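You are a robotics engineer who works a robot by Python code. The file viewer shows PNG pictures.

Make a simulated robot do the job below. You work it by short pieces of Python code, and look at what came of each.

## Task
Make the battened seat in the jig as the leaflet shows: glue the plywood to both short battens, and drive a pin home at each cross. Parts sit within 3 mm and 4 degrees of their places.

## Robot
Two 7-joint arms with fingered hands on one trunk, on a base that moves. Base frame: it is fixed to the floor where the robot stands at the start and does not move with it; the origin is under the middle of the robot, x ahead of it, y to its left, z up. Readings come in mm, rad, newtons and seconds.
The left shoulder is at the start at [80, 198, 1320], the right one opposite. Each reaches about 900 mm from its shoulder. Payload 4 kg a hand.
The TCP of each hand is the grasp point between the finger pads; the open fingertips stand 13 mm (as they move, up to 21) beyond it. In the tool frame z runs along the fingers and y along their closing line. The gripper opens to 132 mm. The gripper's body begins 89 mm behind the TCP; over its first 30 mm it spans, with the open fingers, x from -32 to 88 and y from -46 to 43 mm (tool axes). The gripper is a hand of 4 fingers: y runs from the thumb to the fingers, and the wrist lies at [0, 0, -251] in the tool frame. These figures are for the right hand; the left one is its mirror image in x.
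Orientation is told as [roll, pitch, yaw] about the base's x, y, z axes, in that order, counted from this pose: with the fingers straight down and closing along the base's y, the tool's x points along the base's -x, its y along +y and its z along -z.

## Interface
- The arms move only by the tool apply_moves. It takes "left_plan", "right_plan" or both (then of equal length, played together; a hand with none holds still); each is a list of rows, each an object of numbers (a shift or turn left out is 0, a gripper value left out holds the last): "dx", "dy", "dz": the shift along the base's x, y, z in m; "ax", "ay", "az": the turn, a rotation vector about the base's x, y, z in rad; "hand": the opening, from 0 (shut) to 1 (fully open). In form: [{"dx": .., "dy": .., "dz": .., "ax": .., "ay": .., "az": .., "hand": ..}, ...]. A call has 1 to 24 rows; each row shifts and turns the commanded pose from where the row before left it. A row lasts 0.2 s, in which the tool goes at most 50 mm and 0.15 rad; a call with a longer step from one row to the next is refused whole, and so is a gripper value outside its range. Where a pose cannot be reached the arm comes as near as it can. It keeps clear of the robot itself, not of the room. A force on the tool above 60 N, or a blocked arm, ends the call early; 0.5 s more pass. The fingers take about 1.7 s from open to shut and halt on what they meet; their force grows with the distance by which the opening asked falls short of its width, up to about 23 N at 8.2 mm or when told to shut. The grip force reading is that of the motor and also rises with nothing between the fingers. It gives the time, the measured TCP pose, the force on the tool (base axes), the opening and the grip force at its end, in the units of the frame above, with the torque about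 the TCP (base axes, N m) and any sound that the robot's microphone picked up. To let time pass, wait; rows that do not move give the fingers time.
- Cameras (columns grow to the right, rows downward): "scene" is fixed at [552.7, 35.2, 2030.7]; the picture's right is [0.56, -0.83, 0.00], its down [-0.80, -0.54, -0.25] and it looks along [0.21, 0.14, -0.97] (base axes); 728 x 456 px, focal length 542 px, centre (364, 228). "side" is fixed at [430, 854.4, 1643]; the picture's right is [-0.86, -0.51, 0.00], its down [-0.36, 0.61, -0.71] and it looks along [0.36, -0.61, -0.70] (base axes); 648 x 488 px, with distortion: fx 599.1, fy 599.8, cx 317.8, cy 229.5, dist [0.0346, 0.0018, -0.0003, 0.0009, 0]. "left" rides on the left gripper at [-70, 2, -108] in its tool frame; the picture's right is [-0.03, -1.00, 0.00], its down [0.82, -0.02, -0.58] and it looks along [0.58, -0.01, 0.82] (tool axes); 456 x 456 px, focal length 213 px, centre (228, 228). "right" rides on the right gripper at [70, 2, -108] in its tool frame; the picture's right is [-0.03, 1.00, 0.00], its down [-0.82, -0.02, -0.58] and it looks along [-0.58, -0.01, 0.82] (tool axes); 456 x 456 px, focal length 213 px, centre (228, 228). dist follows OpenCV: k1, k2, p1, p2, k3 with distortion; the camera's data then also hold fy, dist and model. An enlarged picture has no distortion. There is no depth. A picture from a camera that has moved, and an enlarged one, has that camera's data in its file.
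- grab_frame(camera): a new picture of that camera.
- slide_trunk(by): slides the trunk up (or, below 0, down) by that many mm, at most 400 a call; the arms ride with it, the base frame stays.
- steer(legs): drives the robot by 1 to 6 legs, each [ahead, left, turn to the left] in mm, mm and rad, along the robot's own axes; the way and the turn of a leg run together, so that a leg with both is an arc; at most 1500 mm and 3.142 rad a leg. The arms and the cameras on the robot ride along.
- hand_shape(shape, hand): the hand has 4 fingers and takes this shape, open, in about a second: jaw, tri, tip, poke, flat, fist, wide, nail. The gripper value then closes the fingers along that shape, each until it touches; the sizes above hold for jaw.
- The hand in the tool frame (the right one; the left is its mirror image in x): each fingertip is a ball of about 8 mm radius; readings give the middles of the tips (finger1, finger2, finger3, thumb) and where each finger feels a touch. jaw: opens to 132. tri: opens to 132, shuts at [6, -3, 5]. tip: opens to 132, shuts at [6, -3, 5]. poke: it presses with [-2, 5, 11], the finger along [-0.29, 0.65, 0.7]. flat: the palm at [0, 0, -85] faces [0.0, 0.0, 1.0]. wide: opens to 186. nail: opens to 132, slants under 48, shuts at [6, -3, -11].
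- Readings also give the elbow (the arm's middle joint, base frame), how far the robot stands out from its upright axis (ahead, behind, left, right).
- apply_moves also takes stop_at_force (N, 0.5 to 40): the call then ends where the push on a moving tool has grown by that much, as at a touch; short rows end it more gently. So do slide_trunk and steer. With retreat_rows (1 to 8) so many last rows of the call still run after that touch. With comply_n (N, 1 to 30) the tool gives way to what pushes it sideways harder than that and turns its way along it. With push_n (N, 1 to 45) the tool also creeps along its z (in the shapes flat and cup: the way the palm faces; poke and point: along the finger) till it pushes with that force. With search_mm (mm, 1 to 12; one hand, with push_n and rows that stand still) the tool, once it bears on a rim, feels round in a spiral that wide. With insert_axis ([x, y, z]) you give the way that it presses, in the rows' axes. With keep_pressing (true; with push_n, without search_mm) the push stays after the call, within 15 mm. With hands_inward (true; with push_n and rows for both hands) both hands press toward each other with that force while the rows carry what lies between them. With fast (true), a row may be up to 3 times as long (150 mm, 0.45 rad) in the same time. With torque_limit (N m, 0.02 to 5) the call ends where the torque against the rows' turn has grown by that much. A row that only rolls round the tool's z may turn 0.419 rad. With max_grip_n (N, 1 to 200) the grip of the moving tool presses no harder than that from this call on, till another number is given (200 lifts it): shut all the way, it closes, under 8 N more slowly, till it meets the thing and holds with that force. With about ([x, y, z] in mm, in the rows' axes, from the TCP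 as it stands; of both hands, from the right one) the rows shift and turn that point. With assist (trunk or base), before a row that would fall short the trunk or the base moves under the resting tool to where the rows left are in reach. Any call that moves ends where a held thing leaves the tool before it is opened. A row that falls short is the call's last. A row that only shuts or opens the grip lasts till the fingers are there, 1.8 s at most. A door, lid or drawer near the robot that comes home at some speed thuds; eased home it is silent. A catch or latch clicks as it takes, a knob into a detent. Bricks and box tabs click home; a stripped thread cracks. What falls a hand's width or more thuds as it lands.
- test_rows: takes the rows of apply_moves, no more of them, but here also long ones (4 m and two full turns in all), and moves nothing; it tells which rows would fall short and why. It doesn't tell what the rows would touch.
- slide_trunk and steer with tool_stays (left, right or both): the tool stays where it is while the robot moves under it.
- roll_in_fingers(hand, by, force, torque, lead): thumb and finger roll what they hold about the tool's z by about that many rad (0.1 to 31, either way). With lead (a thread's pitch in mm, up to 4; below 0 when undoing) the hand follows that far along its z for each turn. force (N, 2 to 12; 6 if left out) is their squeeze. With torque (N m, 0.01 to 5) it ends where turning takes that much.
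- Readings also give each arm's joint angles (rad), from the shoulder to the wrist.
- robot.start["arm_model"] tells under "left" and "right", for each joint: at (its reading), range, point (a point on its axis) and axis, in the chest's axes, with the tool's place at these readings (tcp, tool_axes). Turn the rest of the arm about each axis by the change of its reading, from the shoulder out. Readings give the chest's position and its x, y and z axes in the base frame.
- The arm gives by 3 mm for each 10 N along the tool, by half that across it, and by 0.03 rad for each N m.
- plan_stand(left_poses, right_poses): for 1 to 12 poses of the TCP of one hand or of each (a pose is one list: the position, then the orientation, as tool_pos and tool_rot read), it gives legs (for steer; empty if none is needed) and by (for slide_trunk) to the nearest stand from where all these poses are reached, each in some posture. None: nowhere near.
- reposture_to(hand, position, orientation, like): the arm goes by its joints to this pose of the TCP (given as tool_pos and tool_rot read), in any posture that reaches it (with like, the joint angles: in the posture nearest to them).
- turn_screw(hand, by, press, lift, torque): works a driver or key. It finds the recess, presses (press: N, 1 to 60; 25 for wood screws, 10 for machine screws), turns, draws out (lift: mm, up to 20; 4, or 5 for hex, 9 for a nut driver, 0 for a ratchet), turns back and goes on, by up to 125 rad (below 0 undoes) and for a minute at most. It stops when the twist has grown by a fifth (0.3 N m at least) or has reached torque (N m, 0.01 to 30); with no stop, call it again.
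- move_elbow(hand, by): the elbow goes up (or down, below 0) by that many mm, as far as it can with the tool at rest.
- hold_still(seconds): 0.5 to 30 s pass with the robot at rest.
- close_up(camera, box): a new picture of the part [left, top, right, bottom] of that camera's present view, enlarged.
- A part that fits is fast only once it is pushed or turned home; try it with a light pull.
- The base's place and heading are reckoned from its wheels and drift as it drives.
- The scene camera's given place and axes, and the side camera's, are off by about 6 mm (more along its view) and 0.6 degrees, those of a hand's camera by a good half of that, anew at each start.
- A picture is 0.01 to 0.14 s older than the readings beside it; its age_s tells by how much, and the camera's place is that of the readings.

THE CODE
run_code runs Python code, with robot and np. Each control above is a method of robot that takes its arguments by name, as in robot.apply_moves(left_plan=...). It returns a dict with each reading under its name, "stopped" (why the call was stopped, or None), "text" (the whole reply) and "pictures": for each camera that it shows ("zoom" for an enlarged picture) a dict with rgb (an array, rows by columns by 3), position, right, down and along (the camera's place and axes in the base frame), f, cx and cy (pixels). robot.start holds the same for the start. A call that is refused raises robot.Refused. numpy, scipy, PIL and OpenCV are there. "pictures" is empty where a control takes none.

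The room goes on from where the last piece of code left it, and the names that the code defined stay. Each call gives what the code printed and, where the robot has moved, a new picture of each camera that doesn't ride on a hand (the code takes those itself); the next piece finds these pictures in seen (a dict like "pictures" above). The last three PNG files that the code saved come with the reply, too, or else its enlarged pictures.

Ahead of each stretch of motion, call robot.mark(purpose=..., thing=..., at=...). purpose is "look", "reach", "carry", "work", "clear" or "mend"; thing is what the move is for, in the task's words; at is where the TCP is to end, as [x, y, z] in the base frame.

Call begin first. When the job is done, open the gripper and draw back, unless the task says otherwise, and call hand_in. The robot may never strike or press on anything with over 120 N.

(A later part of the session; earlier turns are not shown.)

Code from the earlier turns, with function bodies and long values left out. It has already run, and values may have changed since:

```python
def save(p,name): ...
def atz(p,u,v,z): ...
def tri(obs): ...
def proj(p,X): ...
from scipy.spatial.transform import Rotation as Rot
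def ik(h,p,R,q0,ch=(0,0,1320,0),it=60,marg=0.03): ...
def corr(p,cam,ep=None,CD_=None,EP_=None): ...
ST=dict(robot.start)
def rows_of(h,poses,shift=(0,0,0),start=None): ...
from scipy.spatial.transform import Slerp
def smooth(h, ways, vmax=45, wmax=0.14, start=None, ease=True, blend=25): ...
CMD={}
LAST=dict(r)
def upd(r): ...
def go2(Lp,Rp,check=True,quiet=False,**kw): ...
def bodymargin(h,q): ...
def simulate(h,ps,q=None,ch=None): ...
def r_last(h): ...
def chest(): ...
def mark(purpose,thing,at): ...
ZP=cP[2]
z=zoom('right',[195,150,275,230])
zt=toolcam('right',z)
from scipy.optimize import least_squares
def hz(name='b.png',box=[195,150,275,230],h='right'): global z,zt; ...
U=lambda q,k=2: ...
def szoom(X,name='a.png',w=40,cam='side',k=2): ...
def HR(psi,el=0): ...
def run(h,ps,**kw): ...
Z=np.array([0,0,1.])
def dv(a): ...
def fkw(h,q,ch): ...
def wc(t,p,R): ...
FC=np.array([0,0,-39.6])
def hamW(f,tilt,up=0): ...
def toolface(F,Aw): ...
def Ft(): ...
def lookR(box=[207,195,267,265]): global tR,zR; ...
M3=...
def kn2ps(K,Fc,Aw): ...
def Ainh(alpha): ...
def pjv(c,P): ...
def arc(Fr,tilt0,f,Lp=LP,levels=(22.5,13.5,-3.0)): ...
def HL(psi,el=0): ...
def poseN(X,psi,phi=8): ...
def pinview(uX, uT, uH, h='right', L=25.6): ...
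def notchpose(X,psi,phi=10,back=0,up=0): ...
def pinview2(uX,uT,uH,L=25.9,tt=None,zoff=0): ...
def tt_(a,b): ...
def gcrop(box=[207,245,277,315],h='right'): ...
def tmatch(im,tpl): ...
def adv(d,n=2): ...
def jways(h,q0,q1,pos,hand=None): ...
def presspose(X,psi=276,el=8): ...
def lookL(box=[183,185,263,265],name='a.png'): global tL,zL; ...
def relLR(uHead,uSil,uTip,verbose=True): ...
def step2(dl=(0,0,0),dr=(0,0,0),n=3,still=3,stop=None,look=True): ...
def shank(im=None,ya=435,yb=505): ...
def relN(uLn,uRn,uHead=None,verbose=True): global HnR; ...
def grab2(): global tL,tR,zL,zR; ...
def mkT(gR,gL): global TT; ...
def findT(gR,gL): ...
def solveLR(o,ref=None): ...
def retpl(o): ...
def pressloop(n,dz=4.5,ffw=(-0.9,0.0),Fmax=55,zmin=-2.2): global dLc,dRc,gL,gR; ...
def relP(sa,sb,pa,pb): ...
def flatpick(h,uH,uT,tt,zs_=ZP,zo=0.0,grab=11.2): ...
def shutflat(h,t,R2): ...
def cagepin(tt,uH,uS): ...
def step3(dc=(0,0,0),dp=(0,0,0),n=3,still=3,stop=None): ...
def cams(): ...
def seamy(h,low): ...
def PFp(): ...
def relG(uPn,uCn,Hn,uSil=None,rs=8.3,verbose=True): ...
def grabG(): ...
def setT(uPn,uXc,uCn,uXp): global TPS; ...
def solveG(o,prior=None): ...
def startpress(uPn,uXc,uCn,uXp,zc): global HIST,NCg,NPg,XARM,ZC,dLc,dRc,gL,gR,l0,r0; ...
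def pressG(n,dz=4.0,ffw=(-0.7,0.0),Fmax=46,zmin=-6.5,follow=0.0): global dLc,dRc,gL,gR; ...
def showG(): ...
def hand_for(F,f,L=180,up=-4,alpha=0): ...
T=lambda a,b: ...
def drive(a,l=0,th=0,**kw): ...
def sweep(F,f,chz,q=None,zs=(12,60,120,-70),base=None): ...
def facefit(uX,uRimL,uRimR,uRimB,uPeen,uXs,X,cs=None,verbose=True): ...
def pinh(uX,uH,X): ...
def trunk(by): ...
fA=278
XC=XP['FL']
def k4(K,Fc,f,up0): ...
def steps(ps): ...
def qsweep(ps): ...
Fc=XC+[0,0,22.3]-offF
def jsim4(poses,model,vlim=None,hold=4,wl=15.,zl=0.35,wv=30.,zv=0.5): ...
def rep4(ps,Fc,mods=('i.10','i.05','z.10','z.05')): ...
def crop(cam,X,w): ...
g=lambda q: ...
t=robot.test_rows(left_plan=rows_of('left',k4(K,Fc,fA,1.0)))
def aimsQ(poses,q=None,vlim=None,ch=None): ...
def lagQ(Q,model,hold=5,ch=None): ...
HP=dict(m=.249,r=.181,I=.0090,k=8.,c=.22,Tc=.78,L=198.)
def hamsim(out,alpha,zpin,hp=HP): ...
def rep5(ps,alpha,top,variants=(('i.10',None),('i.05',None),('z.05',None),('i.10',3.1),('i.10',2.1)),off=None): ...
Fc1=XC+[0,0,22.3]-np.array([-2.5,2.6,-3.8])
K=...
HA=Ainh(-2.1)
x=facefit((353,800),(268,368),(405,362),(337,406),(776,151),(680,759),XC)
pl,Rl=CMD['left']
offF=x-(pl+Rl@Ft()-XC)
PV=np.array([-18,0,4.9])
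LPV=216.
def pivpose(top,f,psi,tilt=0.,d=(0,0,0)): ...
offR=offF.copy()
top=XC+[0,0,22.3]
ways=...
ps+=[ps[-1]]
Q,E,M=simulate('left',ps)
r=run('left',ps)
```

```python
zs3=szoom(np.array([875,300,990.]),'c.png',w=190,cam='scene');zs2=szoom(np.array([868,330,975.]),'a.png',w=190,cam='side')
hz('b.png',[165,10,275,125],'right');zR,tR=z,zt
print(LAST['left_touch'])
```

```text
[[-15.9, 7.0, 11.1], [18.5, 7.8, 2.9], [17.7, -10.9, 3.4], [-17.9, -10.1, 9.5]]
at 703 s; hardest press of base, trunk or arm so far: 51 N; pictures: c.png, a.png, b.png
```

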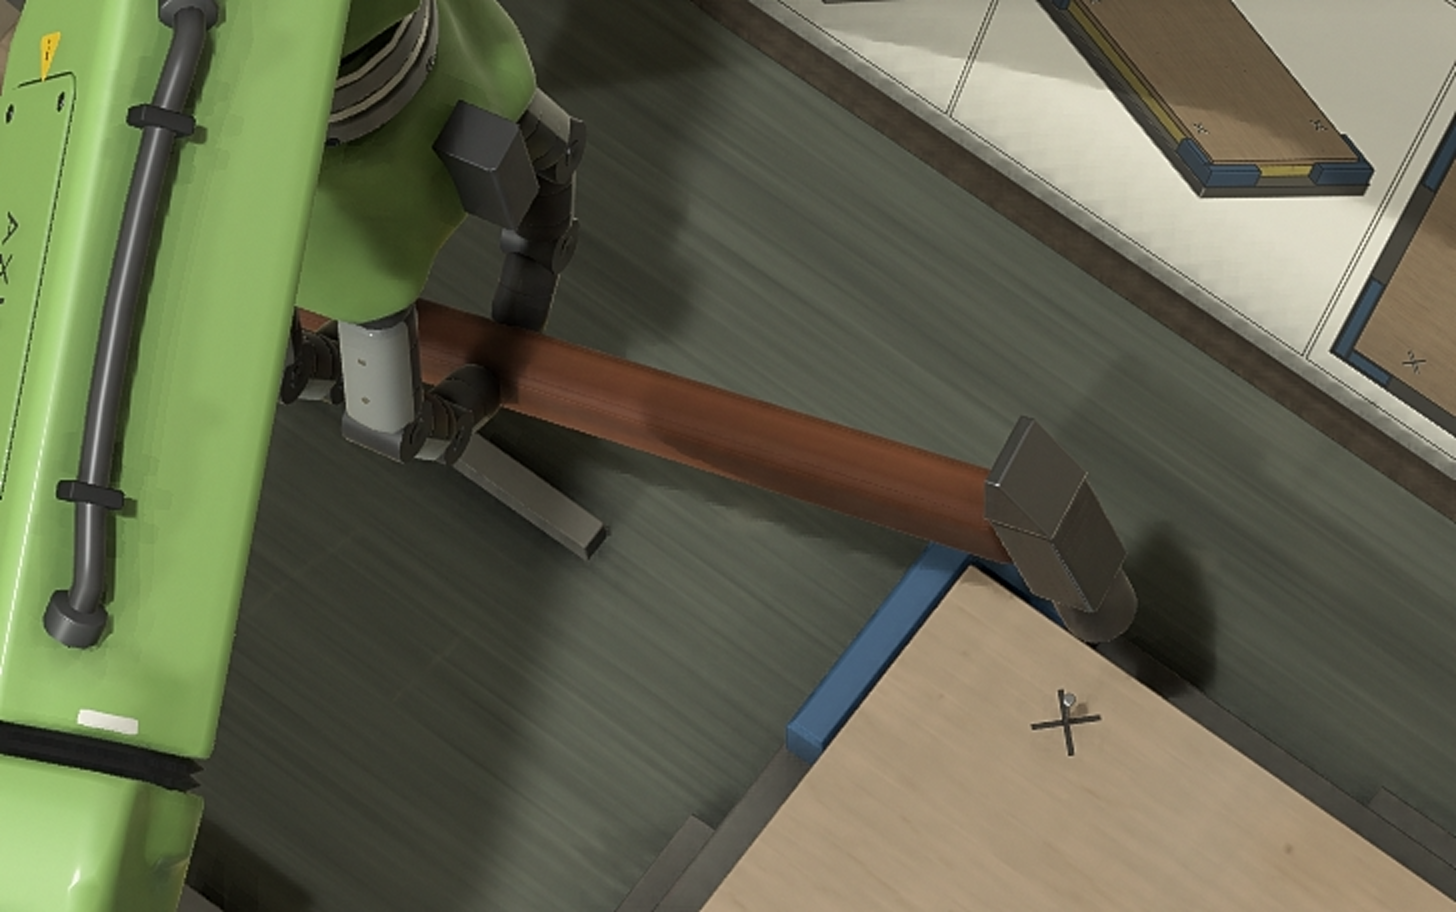

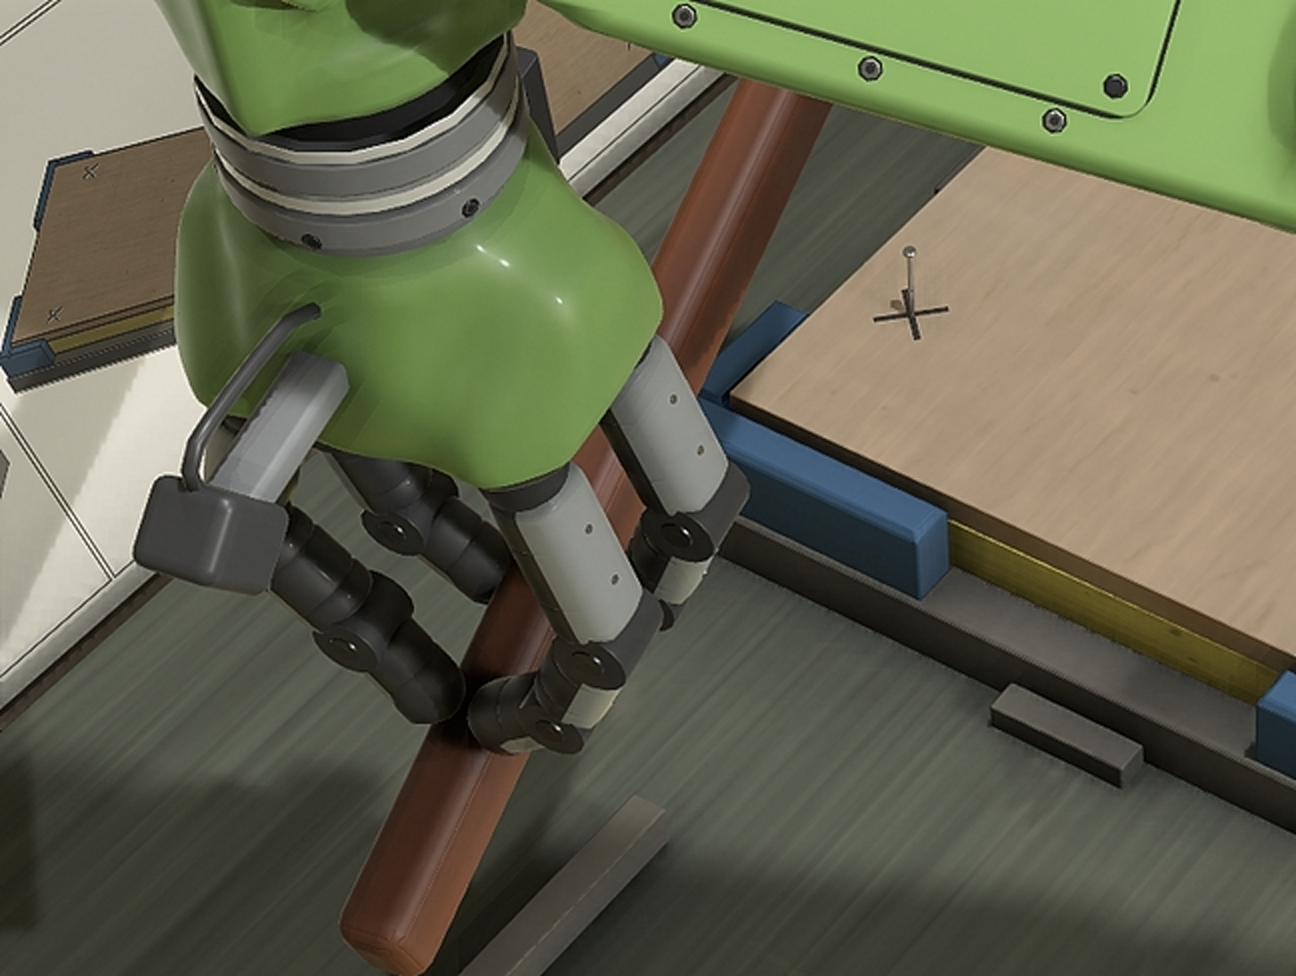

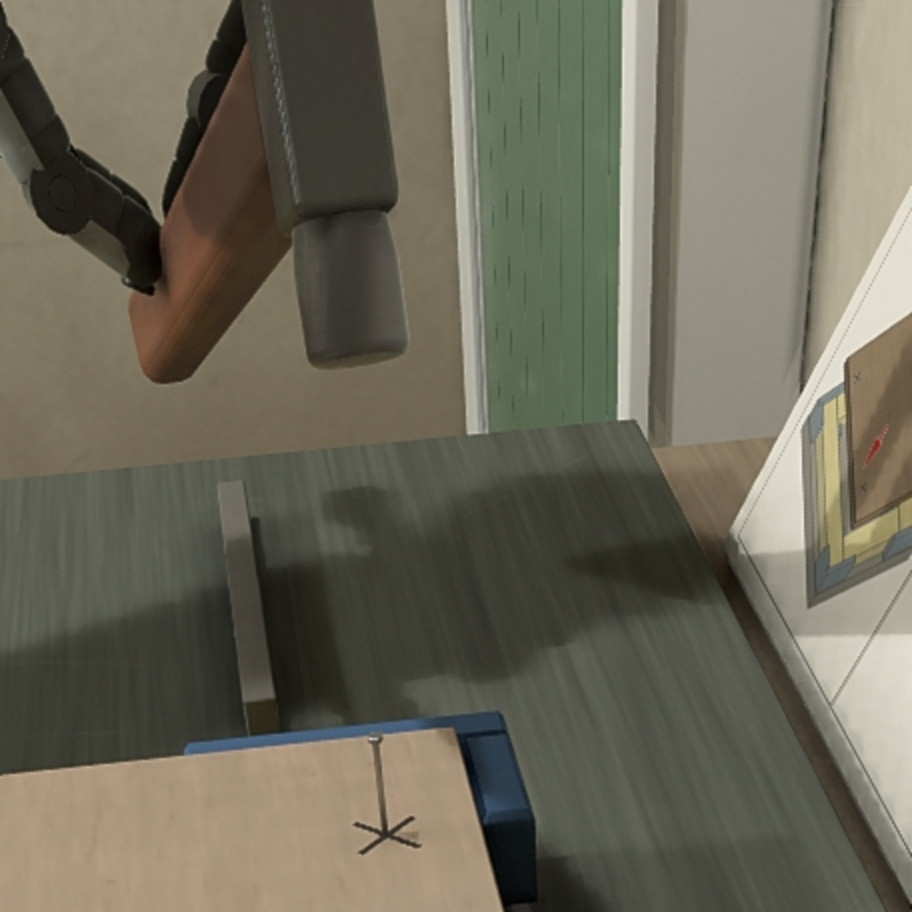

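```python
HM={'pa':np.array([0,9.55,43.5]),'pb':np.array([0,-9.55,43.5]),'peen':np.array([0,0,43.5]),'face':FC.copy(),'tail':np.array([-267.,0,0])}
def shiftcam(c,uX,X):
    c=dict(c);c['position']=np.array(c['position'])+X-atz(c,uX[0]/2,uX[1]/2,X[2]);return c
def hamfit(obs,H0,f0,t0,wroll=0.3):
    def pose(x): return x[:3],hamW(x[3],x[5],-x[4])
    def f(x):
        H,A=pose(x);e=[x[5]*wroll]
        for c,k,uv in obs:
            P=H+A@HM[k];s=np.linalg.norm(P-c['position'])/c['f']/2;e+=list((np.array(proj(c,P))*2-uv)*s)
        return np.array(e)
    s=least_squares(f,np.r_[H0,f0,t0,0]);print('head',s.x[:3].round(1),'f %.1f tilt %.1f roll %.1f'%tuple(s.x[3:]),'res',np.abs(s.fun).max().round(1));return pose(s.x)+(s.x,)
cS=shiftcam(corr(zs3,'scene'),(1066,722),XC);cD=shiftcam(corr(zs2,'side'),(911,315),XC);cR=shiftcam(wc(tR,*r_last('right')),(387,835),XC)
Hw,Aw,xx=hamfit([(cS,'pa',(1031,421)),(cS,'pb',(991,486)),(cR,'face',(358,353)),(cD,'tail',(381,956))],[887,220,1050],278,23)
plr,Rlr=r_last('left');pl,Rl=CMD['left']
for nm,(p,R) in(('read',(plr,Rlr)),('cmd',(pl,Rl))): print(nm,'near pair in hammer',(Aw.T@(p+R@[18,0,3.5]-Hw)).round(1),'far',(Aw.T@(p+R@[-18,0,2.5]-Hw)).round(1))
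ch=chest()
for f_ in(278,270):
  e=dv(f_);Pv=XC+[0,0,22.3+39.6]-255*e
  for el in(30,45,60):
    R=HR(f_-180,el);out=[]
    for th in(0,42):
        G=Pv+215*(np.cos(np.radians(th))*e+np.sin(np.radians(th))*Z);p=G-R@[-18,0,3.5]
        q,e1,e2=ik('right',p,R,[-0.3,0.3,0.6,0.6,1.5,-1.9,0.5],ch,it=100);out.append((q.round(2).tolist(),round(e1+100*e2,1),round(bodymargin('right',q))))
    print(f_,el,out)
```

```text
head [ 888.1  202.4 1043.2] f 275.6 tilt 25.1 roll -0.2 res 2.0
read near pair in hammer [-179.3   -8.2   17.7] far [-212.9   -9.9   30.7]
cmd near pair in hammer [-179.6   -6.5   16.7] far [-213.3   -7.9   29.5]
278 30 [([-0.38, 0.63, 0.28, 0.43, 1.52, -1.48, 0.35], np.float64(0.0), 199), ([-0.47, 0.52, 0.64, 0.55, 1.47, -1.62, 0.79], np.float64(0.0), 180)]
278 45 [([-0.46, 0.6, 0.41, 0.47, 1.22, -1.51, 0.61], np.float64(0.0), 191), ([-0.55, 0.63, 0.66, 0.49, 1.24, -1.73, 0.98], np.float64(0.0), 189)]
278 60 [([-0.55, 0.69, 0.41, 0.41, 0.95, -1.57, 0.8], np.float64(0.0), 196), ([-0.63, 0.82, 0.58, 0.37, 1.03, -1.82, 1.1], np.float64(0.0), 203)]
270 30 [([-0.39, 0.45, 0.41, 0.56, 1.44, -1.36, 0.46], np.float64(0.0), 175), ([-0.49, 0.43, 0.7, 0.62, 1.36, -1.49, 0.86], np.float64(0.0), 168)]
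270 45 [([-0.47, 0.47, 0.5, 0.55, 1.15, -1.43, 0.73], np.float64(0.0), 174), ([-0.55, 0.57, 0.71, 0.53, 1.15, -1.63, 1.07], np.float64(0.0), 182)]
270 60 [([-0.56, 0.62, 0.48, 0.45, 0.9, -1.51, 0.93], np.float64(0.0), 187), ([-0.63, 0.8, 0.6, 0.37, 0.95, -1.75, 1.2], np.float64(0.0), 201)]
at 703 s; hardest press of base, trunk or arm so far: 51 N; pictures: none, as the robot has not moved
```

```python
def hamfit(obs,H0,f0,t0,wroll=0.3,pinch=None,verbose=True):
    def pose(x): return x[:3],hamW(x[3],x[5],-x[4])
    def f(x):
        H,A=pose(x);e=[x[5]*wroll]
        for c,k,uv in obs:
            P=H+A@HM[k];s=np.linalg.norm(P-c['position'])/c['f']/2;e+=list((np.array(proj(c,P))*2-uv)*s)
        if pinch is not None:
            v=A.T@(pinch[0]-H);e+=[v[1]*.5,(v[2]-pinch[1])*.4]
        return np.array(e)
    s=least_squares(f,np.r_[H0,f0,t0,0])
    if verbose: print('head',s.x[:3].round(1),'f %.1f tilt %.1f roll %.1f'%tuple(s.x[3:]),'res',s.fun.round(1))
    return pose(s.x)+(s.x,)
Pn=plr+Rlr@[18,0,3.5]
for obs in([(cS,'pa',(1031,421)),(cS,'pb',(991,486)),(cR,'face',(358,353))],[(cS,'pa',(1031,421)),(cS,'pb',(991,486)),(cR,'face',(358,353)),(cR,'tail',(163,350)),(cD,'tail',(381,956))]):
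    Hw,Aw,xx=hamfit(obs,[887,220,1050],278,23,pinch=(Pn,5));print((Aw.T@(Pn-Hw)).round(1))
    print([np.round(np.array(proj(c,Hw+Aw@HM[k]))*2) for c,k in((cR,'tail'),(cD,'tail'),(cS,'face'))],np.round(np.array(proj(cR,Pn))*2),np.round(np.array(proj(cD,Pn))*2),np.round(np.array(proj(cS,Pn))*2))
```

```text
head [ 888.   203.6 1043.8] f 278.3 tilt 21.4 roll -0.2 res [-0.  -0.8 -0.1  0.8  0.1 -0.1  0.  -0.1  0. ]
[-179.4   -0.3    5.1]
[array([149., 322.]), array([400., 942.]), array([1106.,  611.])] [179. 241.] [558. 580.] [490. 363.]
head [ 888.1  204.3 1042.9] f 277.6 tilt 22.7 roll -0.1 res [-0.  -2.  -0.6 -0.6 -0.6  0.   0.9  1.2 -1.1  2.8 -1.1 -1.4  1.8]
[-178.2   -2.8    9.5]
[array([166., 347.]), array([393., 951.]), array([1106.,  612.])] [179. 241.] [558. 580.] [490. 363.]
at 703 s; hardest press of base, trunk or arm so far: 51 N; pictures: none, as the robot has not moved
```

```python
fA=278;e=dv(fA);top=XC+[0,0,22.3]
Aw=hamW(278.1,0,-22.2);Hw=np.array([888.0,203.9,1043.4])
pl,Rl=CMD['left'];plr,Rlr=r_last('left');oL=pl-plr
# hammer in the (commanded) hand
HA=Rl.T@Aw;Hc=Rl.T@(Hw+oL-pl);print(Hc.round(1),np.degrees(np.arcsin(-HA[2,0])))
tgL=toolface(top+[0,0,9]+oL,hamW(fA,0,0));print(tgL[0].round(1))
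mark('carry','hammer',tgL[0])
r=robot.hand_shape(shape='jaw',hand='right');upd(r)
Rq=HR(fA-180,35);GR=np.array([-18,0,3.5]);Gw=top+[0,0,39.6]-40*e;pR=Gw-Rq@GR;hovR=pR+[0,0,75]-15*dv(98)
pr_,Rr=CMD['right']
Lp=smooth('left',[tgL],vmax=15,wmax=.07)
Rp=smooth('right',[(np.array([878,20,1050.]),HR(88,27),0.45),(hovR,Rq,0.32,25)],vmax=40)
Ql,E,M=simulate('left',Lp);print(len(Lp),Ql[-1].round(2),E.max().round(1));Qr,E,M=simulate('right',Rp);print(len(Rp),Qr[-1].round(2),E.max().round(1),M.min().round())
print([(p+R@Ft()-oL).round().tolist() for p,R,_ in Lp][-4:],hovR.round())
r=go2(Lp,Rp+[Rp[-1]])
lookR([168,150,308,330]);zs2=szoom(top+[0,10,30],'a.png',w=100,cam='side');zs3=szoom(top+[0,10,50],'c.png',w=90,cam='scene')
```

```text
[191.9  -1.5 -38.8] 16.200008794842173
[860.8 387.4 999.6]
7 [ 0.21  0.16  0.69  1.03  0.58 -2.34 -2.44] 0.0
14 [-0.38  0.42  0.77  0.37  1.44 -1.63  0.62] 0.0 104.0
[[889.0, 189.0, 970.0], [888.0, 190.0, 960.0], [888.0, 193.0, 950.0], [887.0, 194.0, 945.0]] [ 883.  227. 1067.]
t 708.1 stopped: None
  left [860.9, 389.7, 1000.1] [  0.1 -16.2  98. ] F [0.1, -0.2, -3.4] T [0.47, 0.04, 0.02] gap 16.9 grip 23.0 q [0.209, 0.129, 0.717, 1.047, 0.586, -2.36, -2.428]
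  right [886.0, 226.3, 1066.6] [ -0.2  55.  -82.3] F [0.8, 0.4, 0.7] T [0.01, -0.04, -0.01] gap 42.4 grip 0.0 q [-0.37, 0.389, 0.808, 0.379, 1.442, -1.648, 0.635]
  >> left joints allow a turn about the tool's z of: [0.524, -5.585] | right joints allow a turn about the tool's z of: [2.443, -3.84] | hardest press of base, trunk or arm so far: 51 N | stops so far: 2
   left read-cmd [-3.2 -1.   0.5] meanF None touch [[-16.3, 7.2, 10.6], [18.9, 7.8, 2.7], [18.4, -10.6, 4.4], [-18.0, -10.1, 9.9]]
   right read-cmd [ 0.3 -3.4 -0.6] meanF None touch None
at 708 s; hardest press of base, trunk or arm so far: 51 N; pictures: scene, side, b.png, a.png, c.png
```

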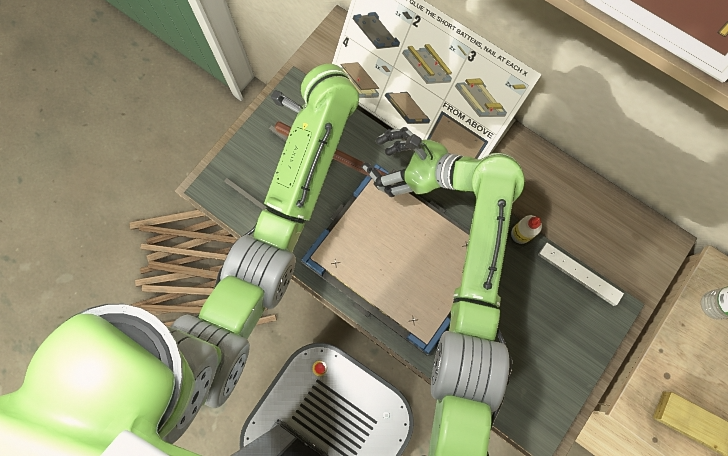

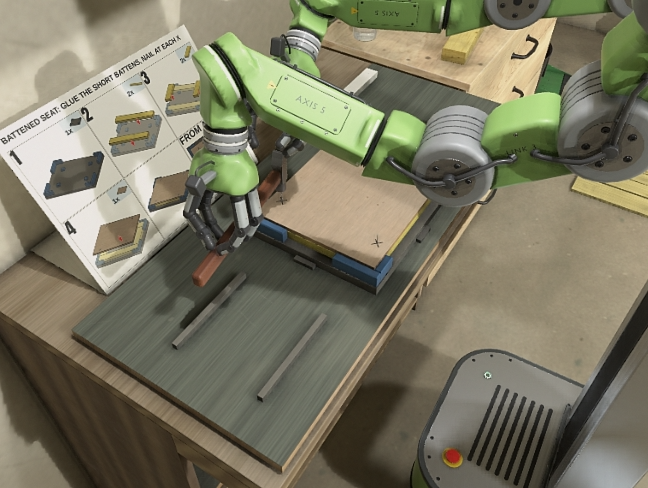

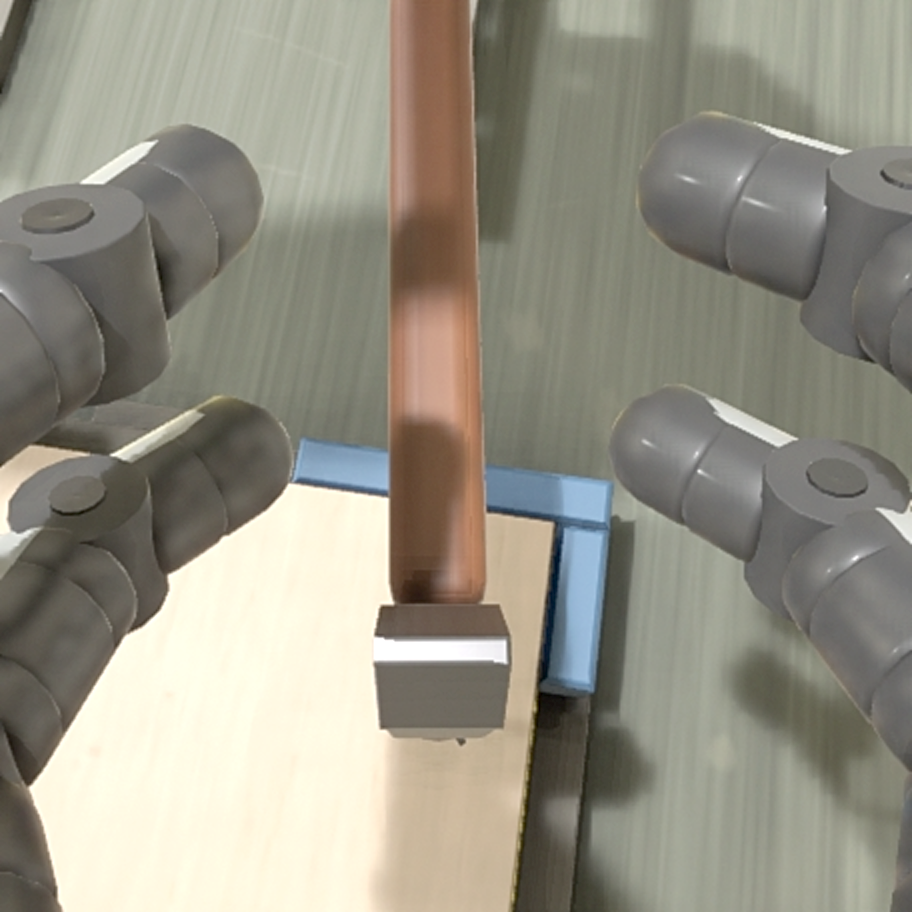

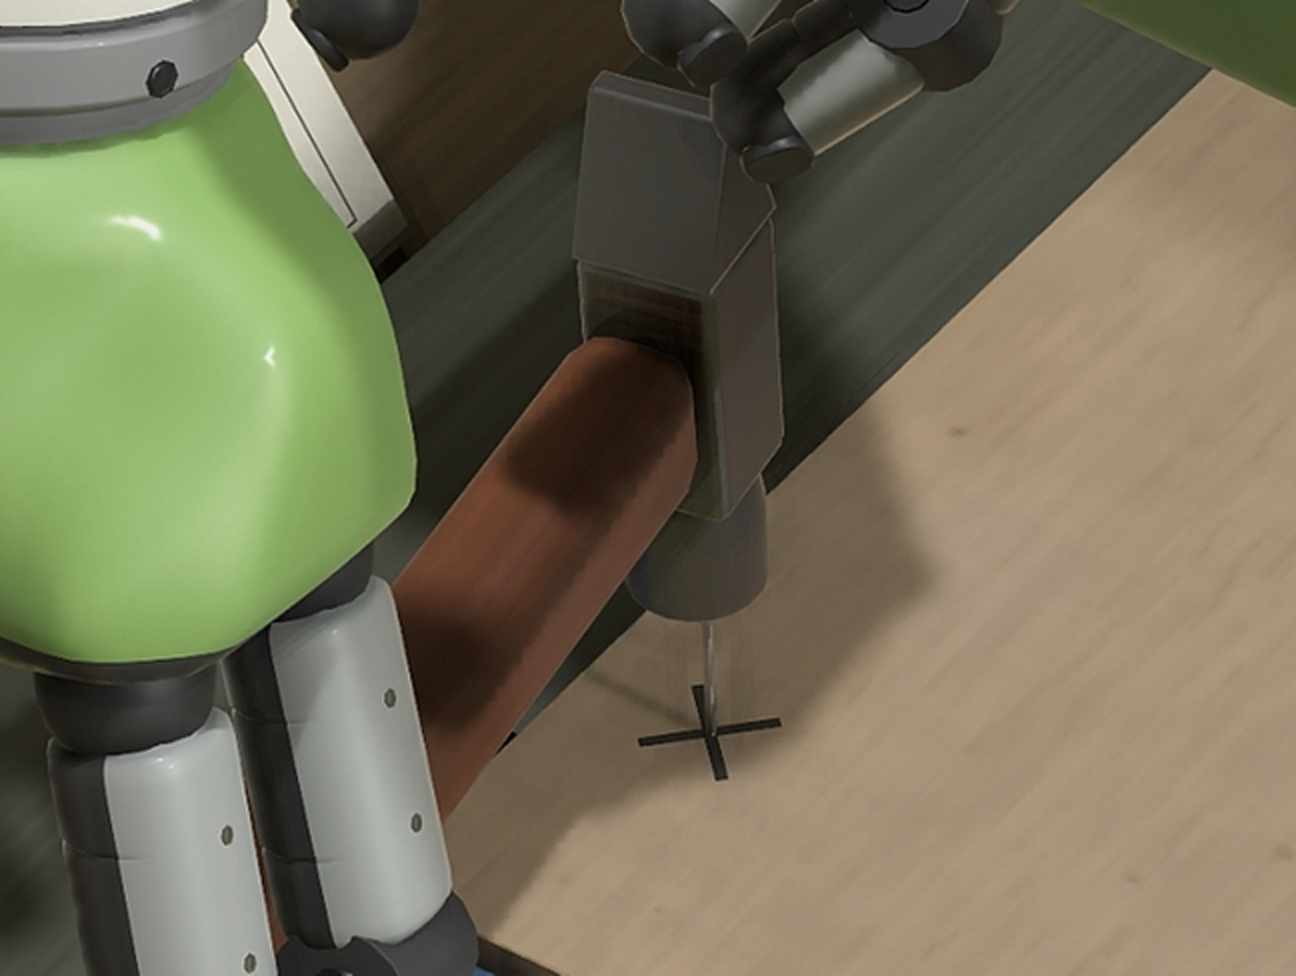

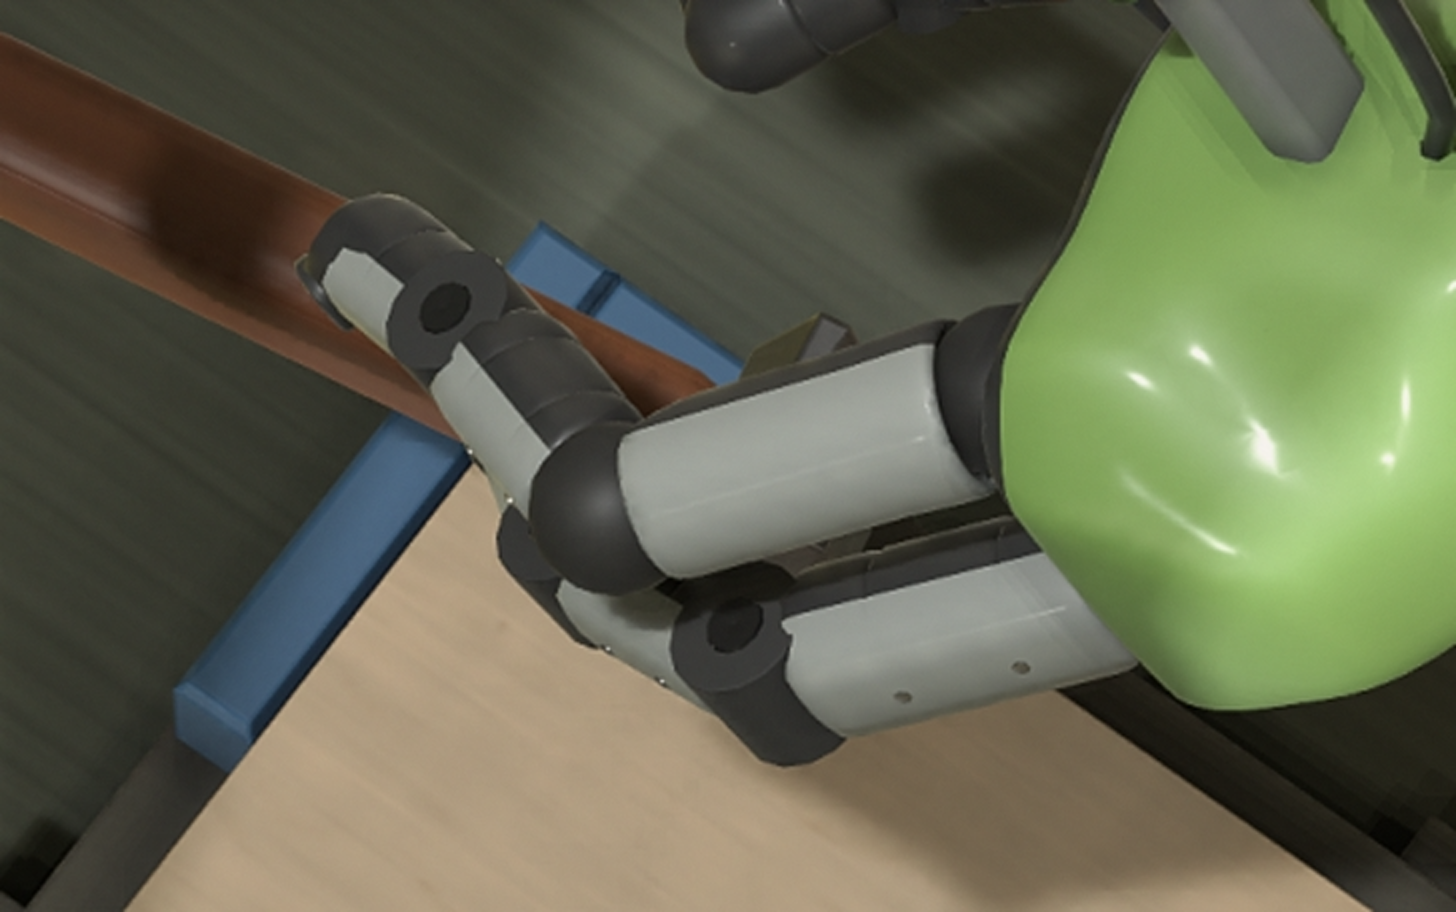

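```python
p=robot.grab_frame(camera='side')['pictures']['side'];save(U(p,2),'a.png')
q=szoom(top+[0,0,20],'c.png',w=100)
lookR([128,110,348,330])
print(LAST['text'])
```

```text
t: 708.1
left_tool_pos: [860.9, 389.7, 1000.1]
left_tool_rot: [0.002, -0.282, 1.711]
left_contact_force: [0.1, -0.2, -3.4]
left_torque: [0.47, 0.04, 0.02]
left_finger_gap: 16.9
left_grasp_force: 23.0
left_shape: jaw
left_fingertips: [[-17.4, 9.6, 2.7], [17.8, 12.8, 3.5], [18.3, -13.9, 5.2], [-18.0, -9.5, 2.0]]
left_touch: [[-16.3, 7.2, 10.6], [18.9, 7.8, 2.7], [18.4, -10.6, 4.4], [-18.0, -10.1, 9.9]]
left_joint angles: [0.209, 0.129, 0.717, 1.047, 0.586, -2.36, -2.428]
left_elbow: [572.5, 254.8, 1179.8]
right_tool_pos: [886.0, 226.3, 1066.6]
right_tool_rot: [-0.004, 0.96, -1.436]
right_contact_force: [0.8, 0.4, 0.7]
right_torque: [0.01, -0.04, -0.01]
right_finger_gap: 42.4
right_grasp_force: 0.0
right_shape: jaw
right_fingertips: [[18.1, 28.7, 5.0], [-18.4, 28.9, 4.6], [-18.8, -29.2, 4.6], [19.5, -29.1, 5.7]]
right_joint angles: [-0.37, 0.389, 0.808, 0.379, 1.442, -1.648, 0.635]
right_elbow: [624.8, -94.2, 1251.6]
left joints allow a turn about the tool's z of: [0.524, -5.585]
right joints allow a turn about the tool's z of: [2.443, -3.84]
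trunk travel left (down, up): [-840.0, 0.0]
robot x, y, heading: [328.9, 18.8, 0.009]
stands out: [648.0, 275.0, 422.0, 284.0]
chest position: [332.6, 20.5, 1430.4]
chest axes: [[1.0, 0.009, -0.0032], [-0.009, 1.0, -0.0011], [0.0032, 0.0011, 1.0]]
hardest press of base, trunk or arm so far: 51 N
stops so far: 2
at 708 s; hardest press of base, trunk or arm so far: 51 N; pictures: a.png, c.png, b.png
```

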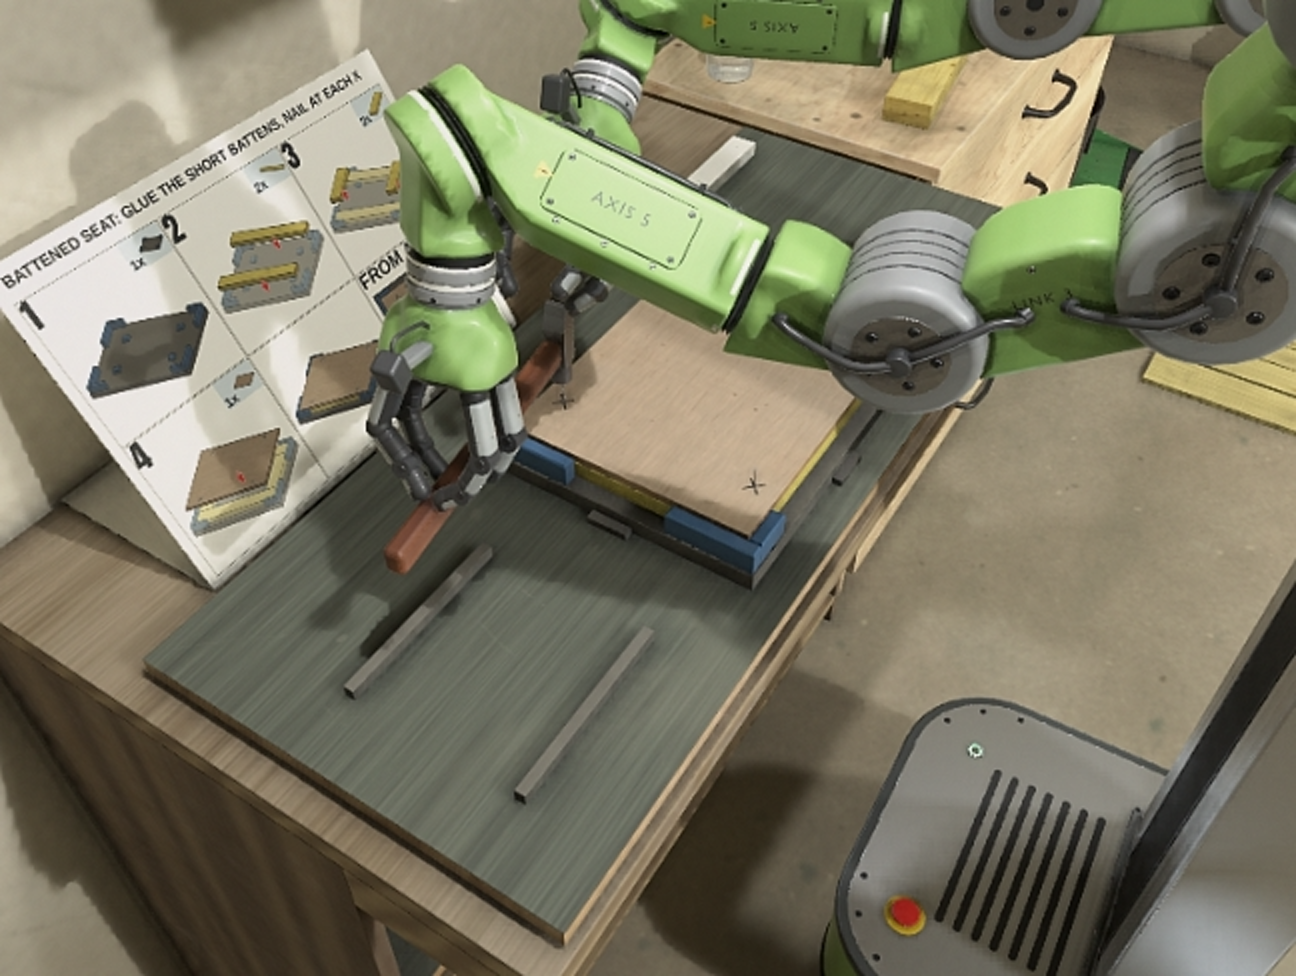

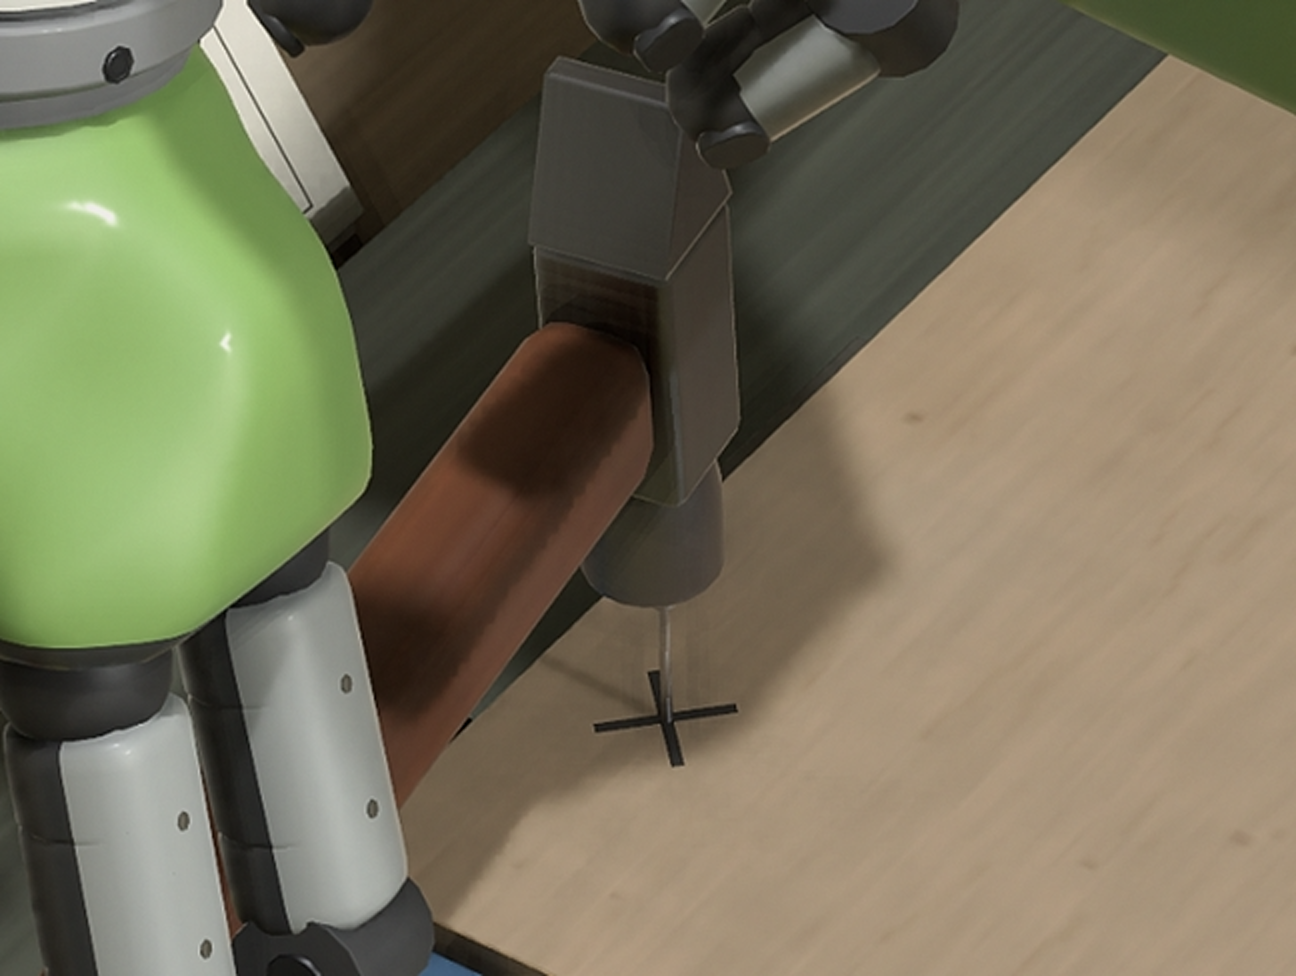

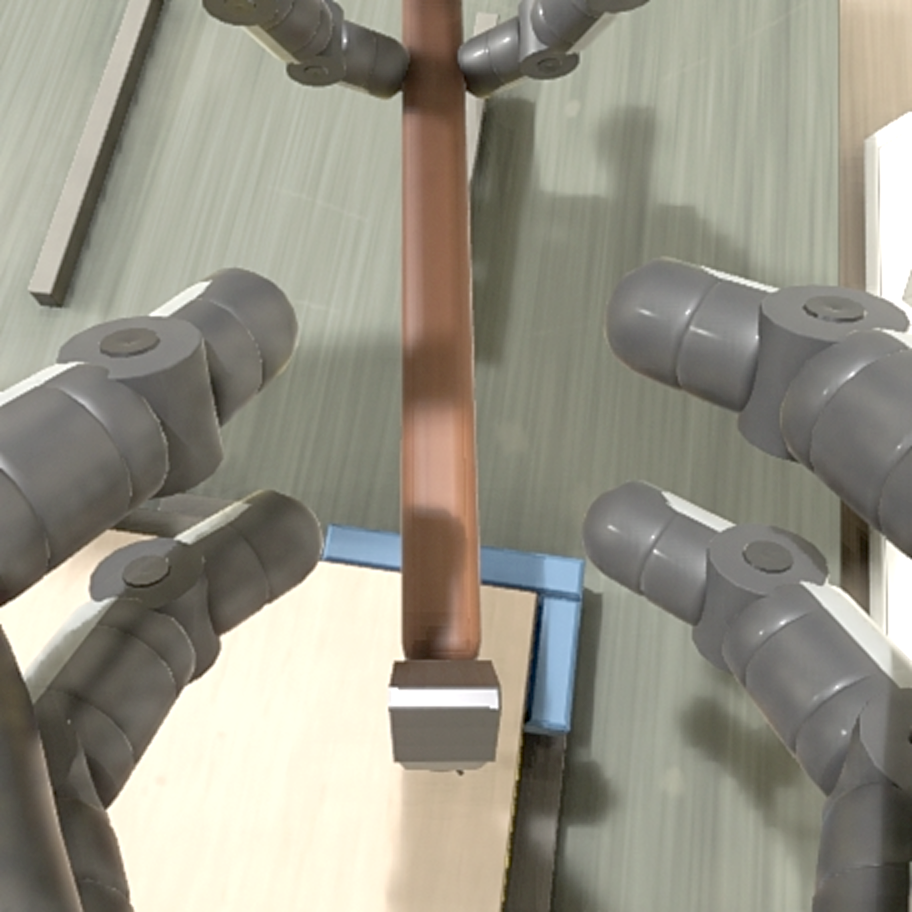

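```python
print({k:v for k,v in HM.items()})
cS=shiftcam(q,(667,716),XC) if False else None
qS=corr(q,'side');print(atz(qS,667/2,716/2,ZP),XC)
cS=shiftcam(qS,(667,716),XC)
cR=wc(tR,*r_last('right'))
print('cross in right cam',proj(cR,XC)*2,'top in side',proj(cS,top)*2)
pL,RL=r_last('left');Hh=pL+RL@Hc;Aw=RL@HA
print('head by model',Hh,'face',Hh+Aw@FC, 'side px',proj(cS,Hh+Aw@FC)*2,'peen right px',proj(cR,Hh+Aw@[0,0,43.5])*2,'peen side',proj(cS,Hh+Aw@[0,0,43.5])*2)
X,res=tri([(cS,653/2,558/2),(cR,444/2,735/2)]);print(X,res)
lookL([128,110,348,330],'a.png')
q2=szoom(top+[0,0,5],'c.png',w=54)
```

```text
{'pa': array([ 0.  ,  9.55, 43.5 ]), 'pb': array([ 0.  , -9.55, 43.5 ]), 'peen': array([ 0. ,  0. , 43.5]), 'face': array([  0. ,   0. , -39.6]), 'tail': array([-267.,    0.,    0.])}
[886.92763579 193.39497272 913.50080869] [887.2        194.4        913.50080869]
cross in right cam [448.66043177 742.58263473] top in side [659.85779769 595.21810806]
head by model [886.75113412 193.54283067 983.92307894] face [886.70585177 193.5066474  944.32312136] side px [663.69752105 545.58801583] peen right px [450.06652402 702.5805668 ] peen side [634.22463955  56.45202769]
[886.57924858 194.74600745 943.08767812] [0.9404456901067555, 0.9404456901065372]
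at 708 s; hardest press of base, trunk or arm so far: 51 N; pictures: a.png, c.png
```

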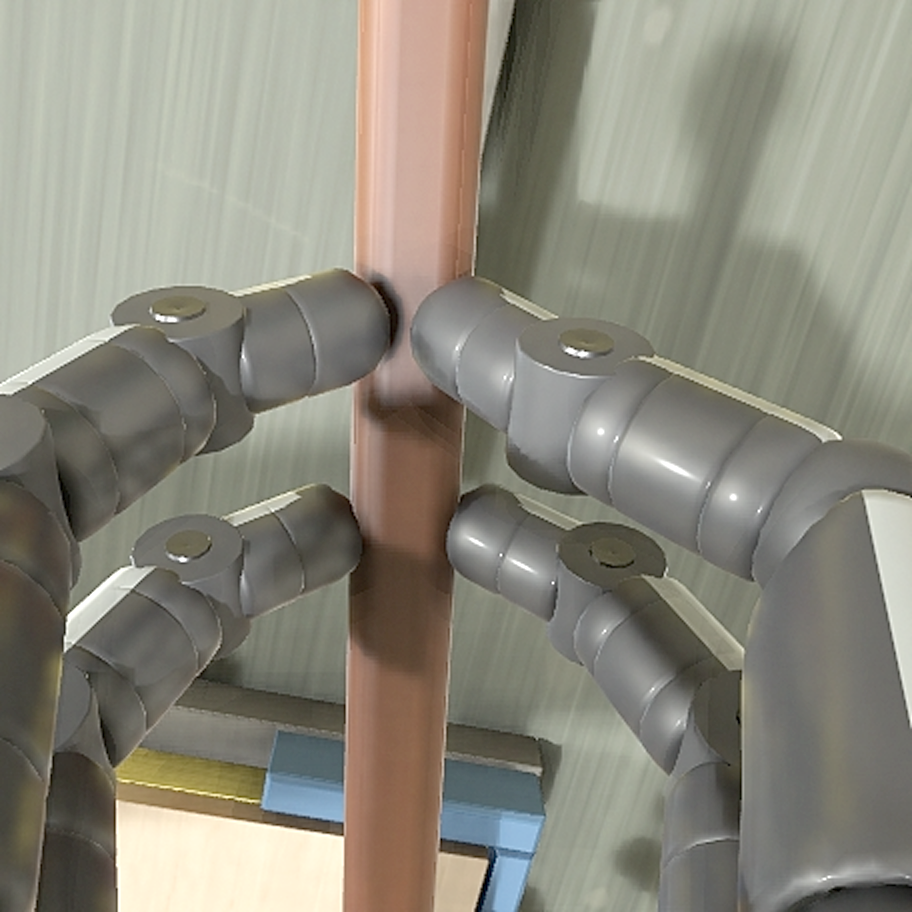

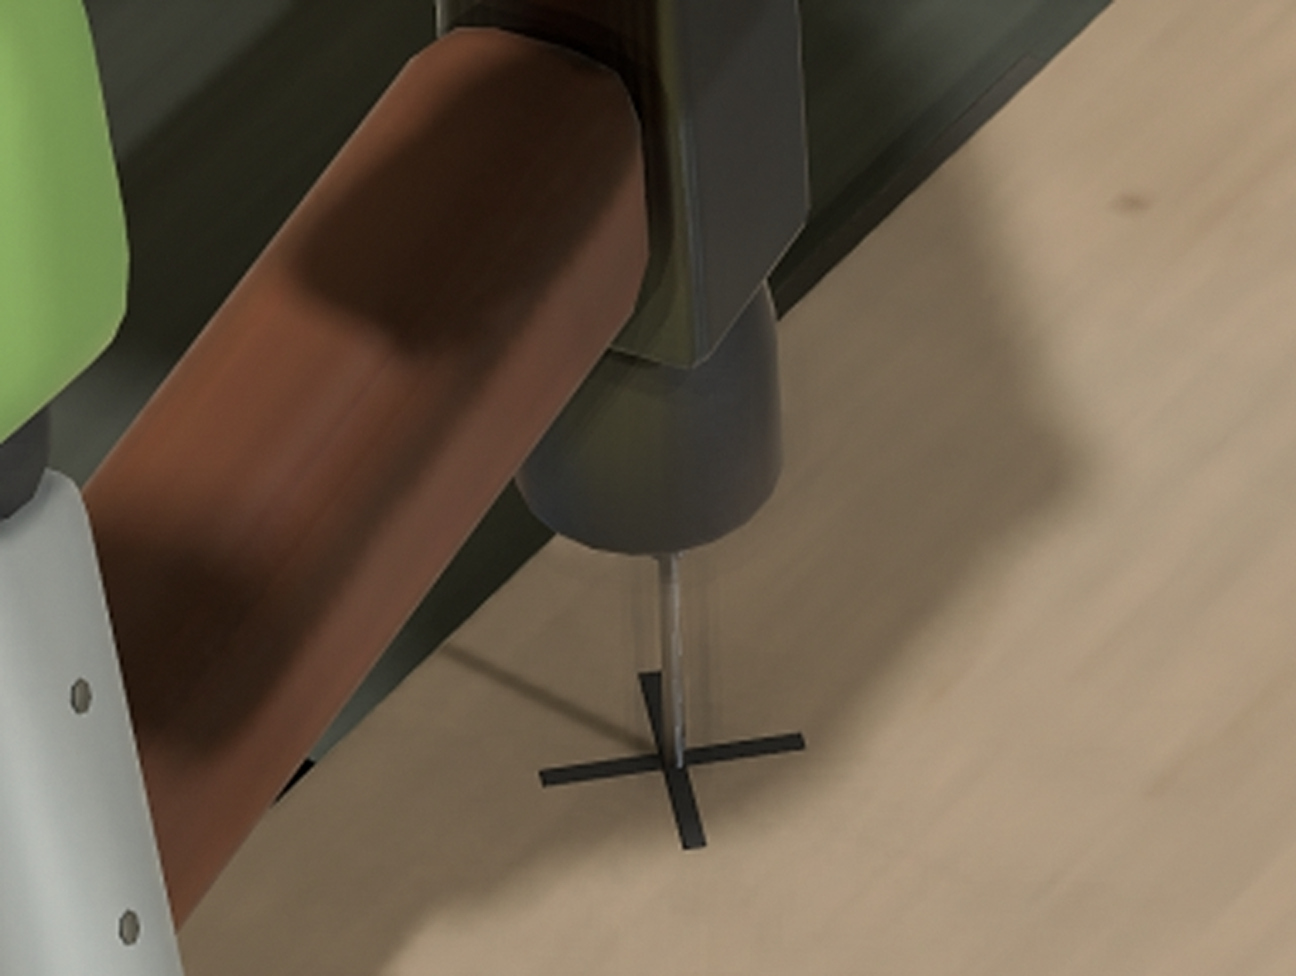

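```python
oR=CMD['right'][0]-r_last('right')[0];print('oR',oR)
n_=dv(fA+90)
Gt=np.array([Hh[0]-1.1,Hh[1],top[2]+39.6])-40*e
pR=Gt-Rq@GR+oR;print(pR)
pl,Rl=CMD['left']
Lp=smooth('left',[(pl+[-0.8,0,-10],Rl)],vmax=3.5)
Rp=smooth('right',[(pR,Rq)],vmax=26)
print(len(Lp),len(Rp))
mark('reach','hammer',pR)
r=go2(Lp+[Lp[-1]],Rp+[Rp[-1]])
q2=szoom(top+[0,0,20],'c.png',w=100)
lookR([128,110,348,330])
```

```text
oR [-0.29584517  3.44800933  0.55306302]
[878.75050327 243.98633209 992.70612604]
4 4
t 710.3 stopped: None
  left [861.8, 390.0, 989.1] [  0.2 -16.3  98.4] F [0.2, -0.3, -1.6] T [0.18, 0.05, -0.01] gap 16.9 grip 23.2 q [0.208, 0.133, 0.693, 1.044, 0.562, -2.325, -2.436]
  right [881.4, 244.2, 992.6] [ -0.2  55.  -82. ] F [0.2, -1.3, -0.2] T [-0.02, -0.02, 0.01] gap 42.5 grip 0.0 q [-0.403, 0.536, 0.513, 0.321, 1.414, -1.463, 0.407]
  >> left joints allow a turn about the tool's z of: [0.524, -5.585] | right joints allow a turn about the tool's z of: [2.618, -3.491] | hardest press of base, trunk or arm so far: 51 N | stops so far: 2
   left read-cmd [-1.5 -0.7 -0.5] meanF None touch [[-15.8, 6.6, 11.1], [18.1, 8.9, 2.8], [17.8, -10.3, 4.0], [-18.0, -9.6, 10.3]]
   right read-cmd [-0.4 -3.  -0.1] meanF None touch None
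at 710 s; hardest press of base, trunk or arm so far: 51 N; pictures: scene, side, c.png, b.png
```

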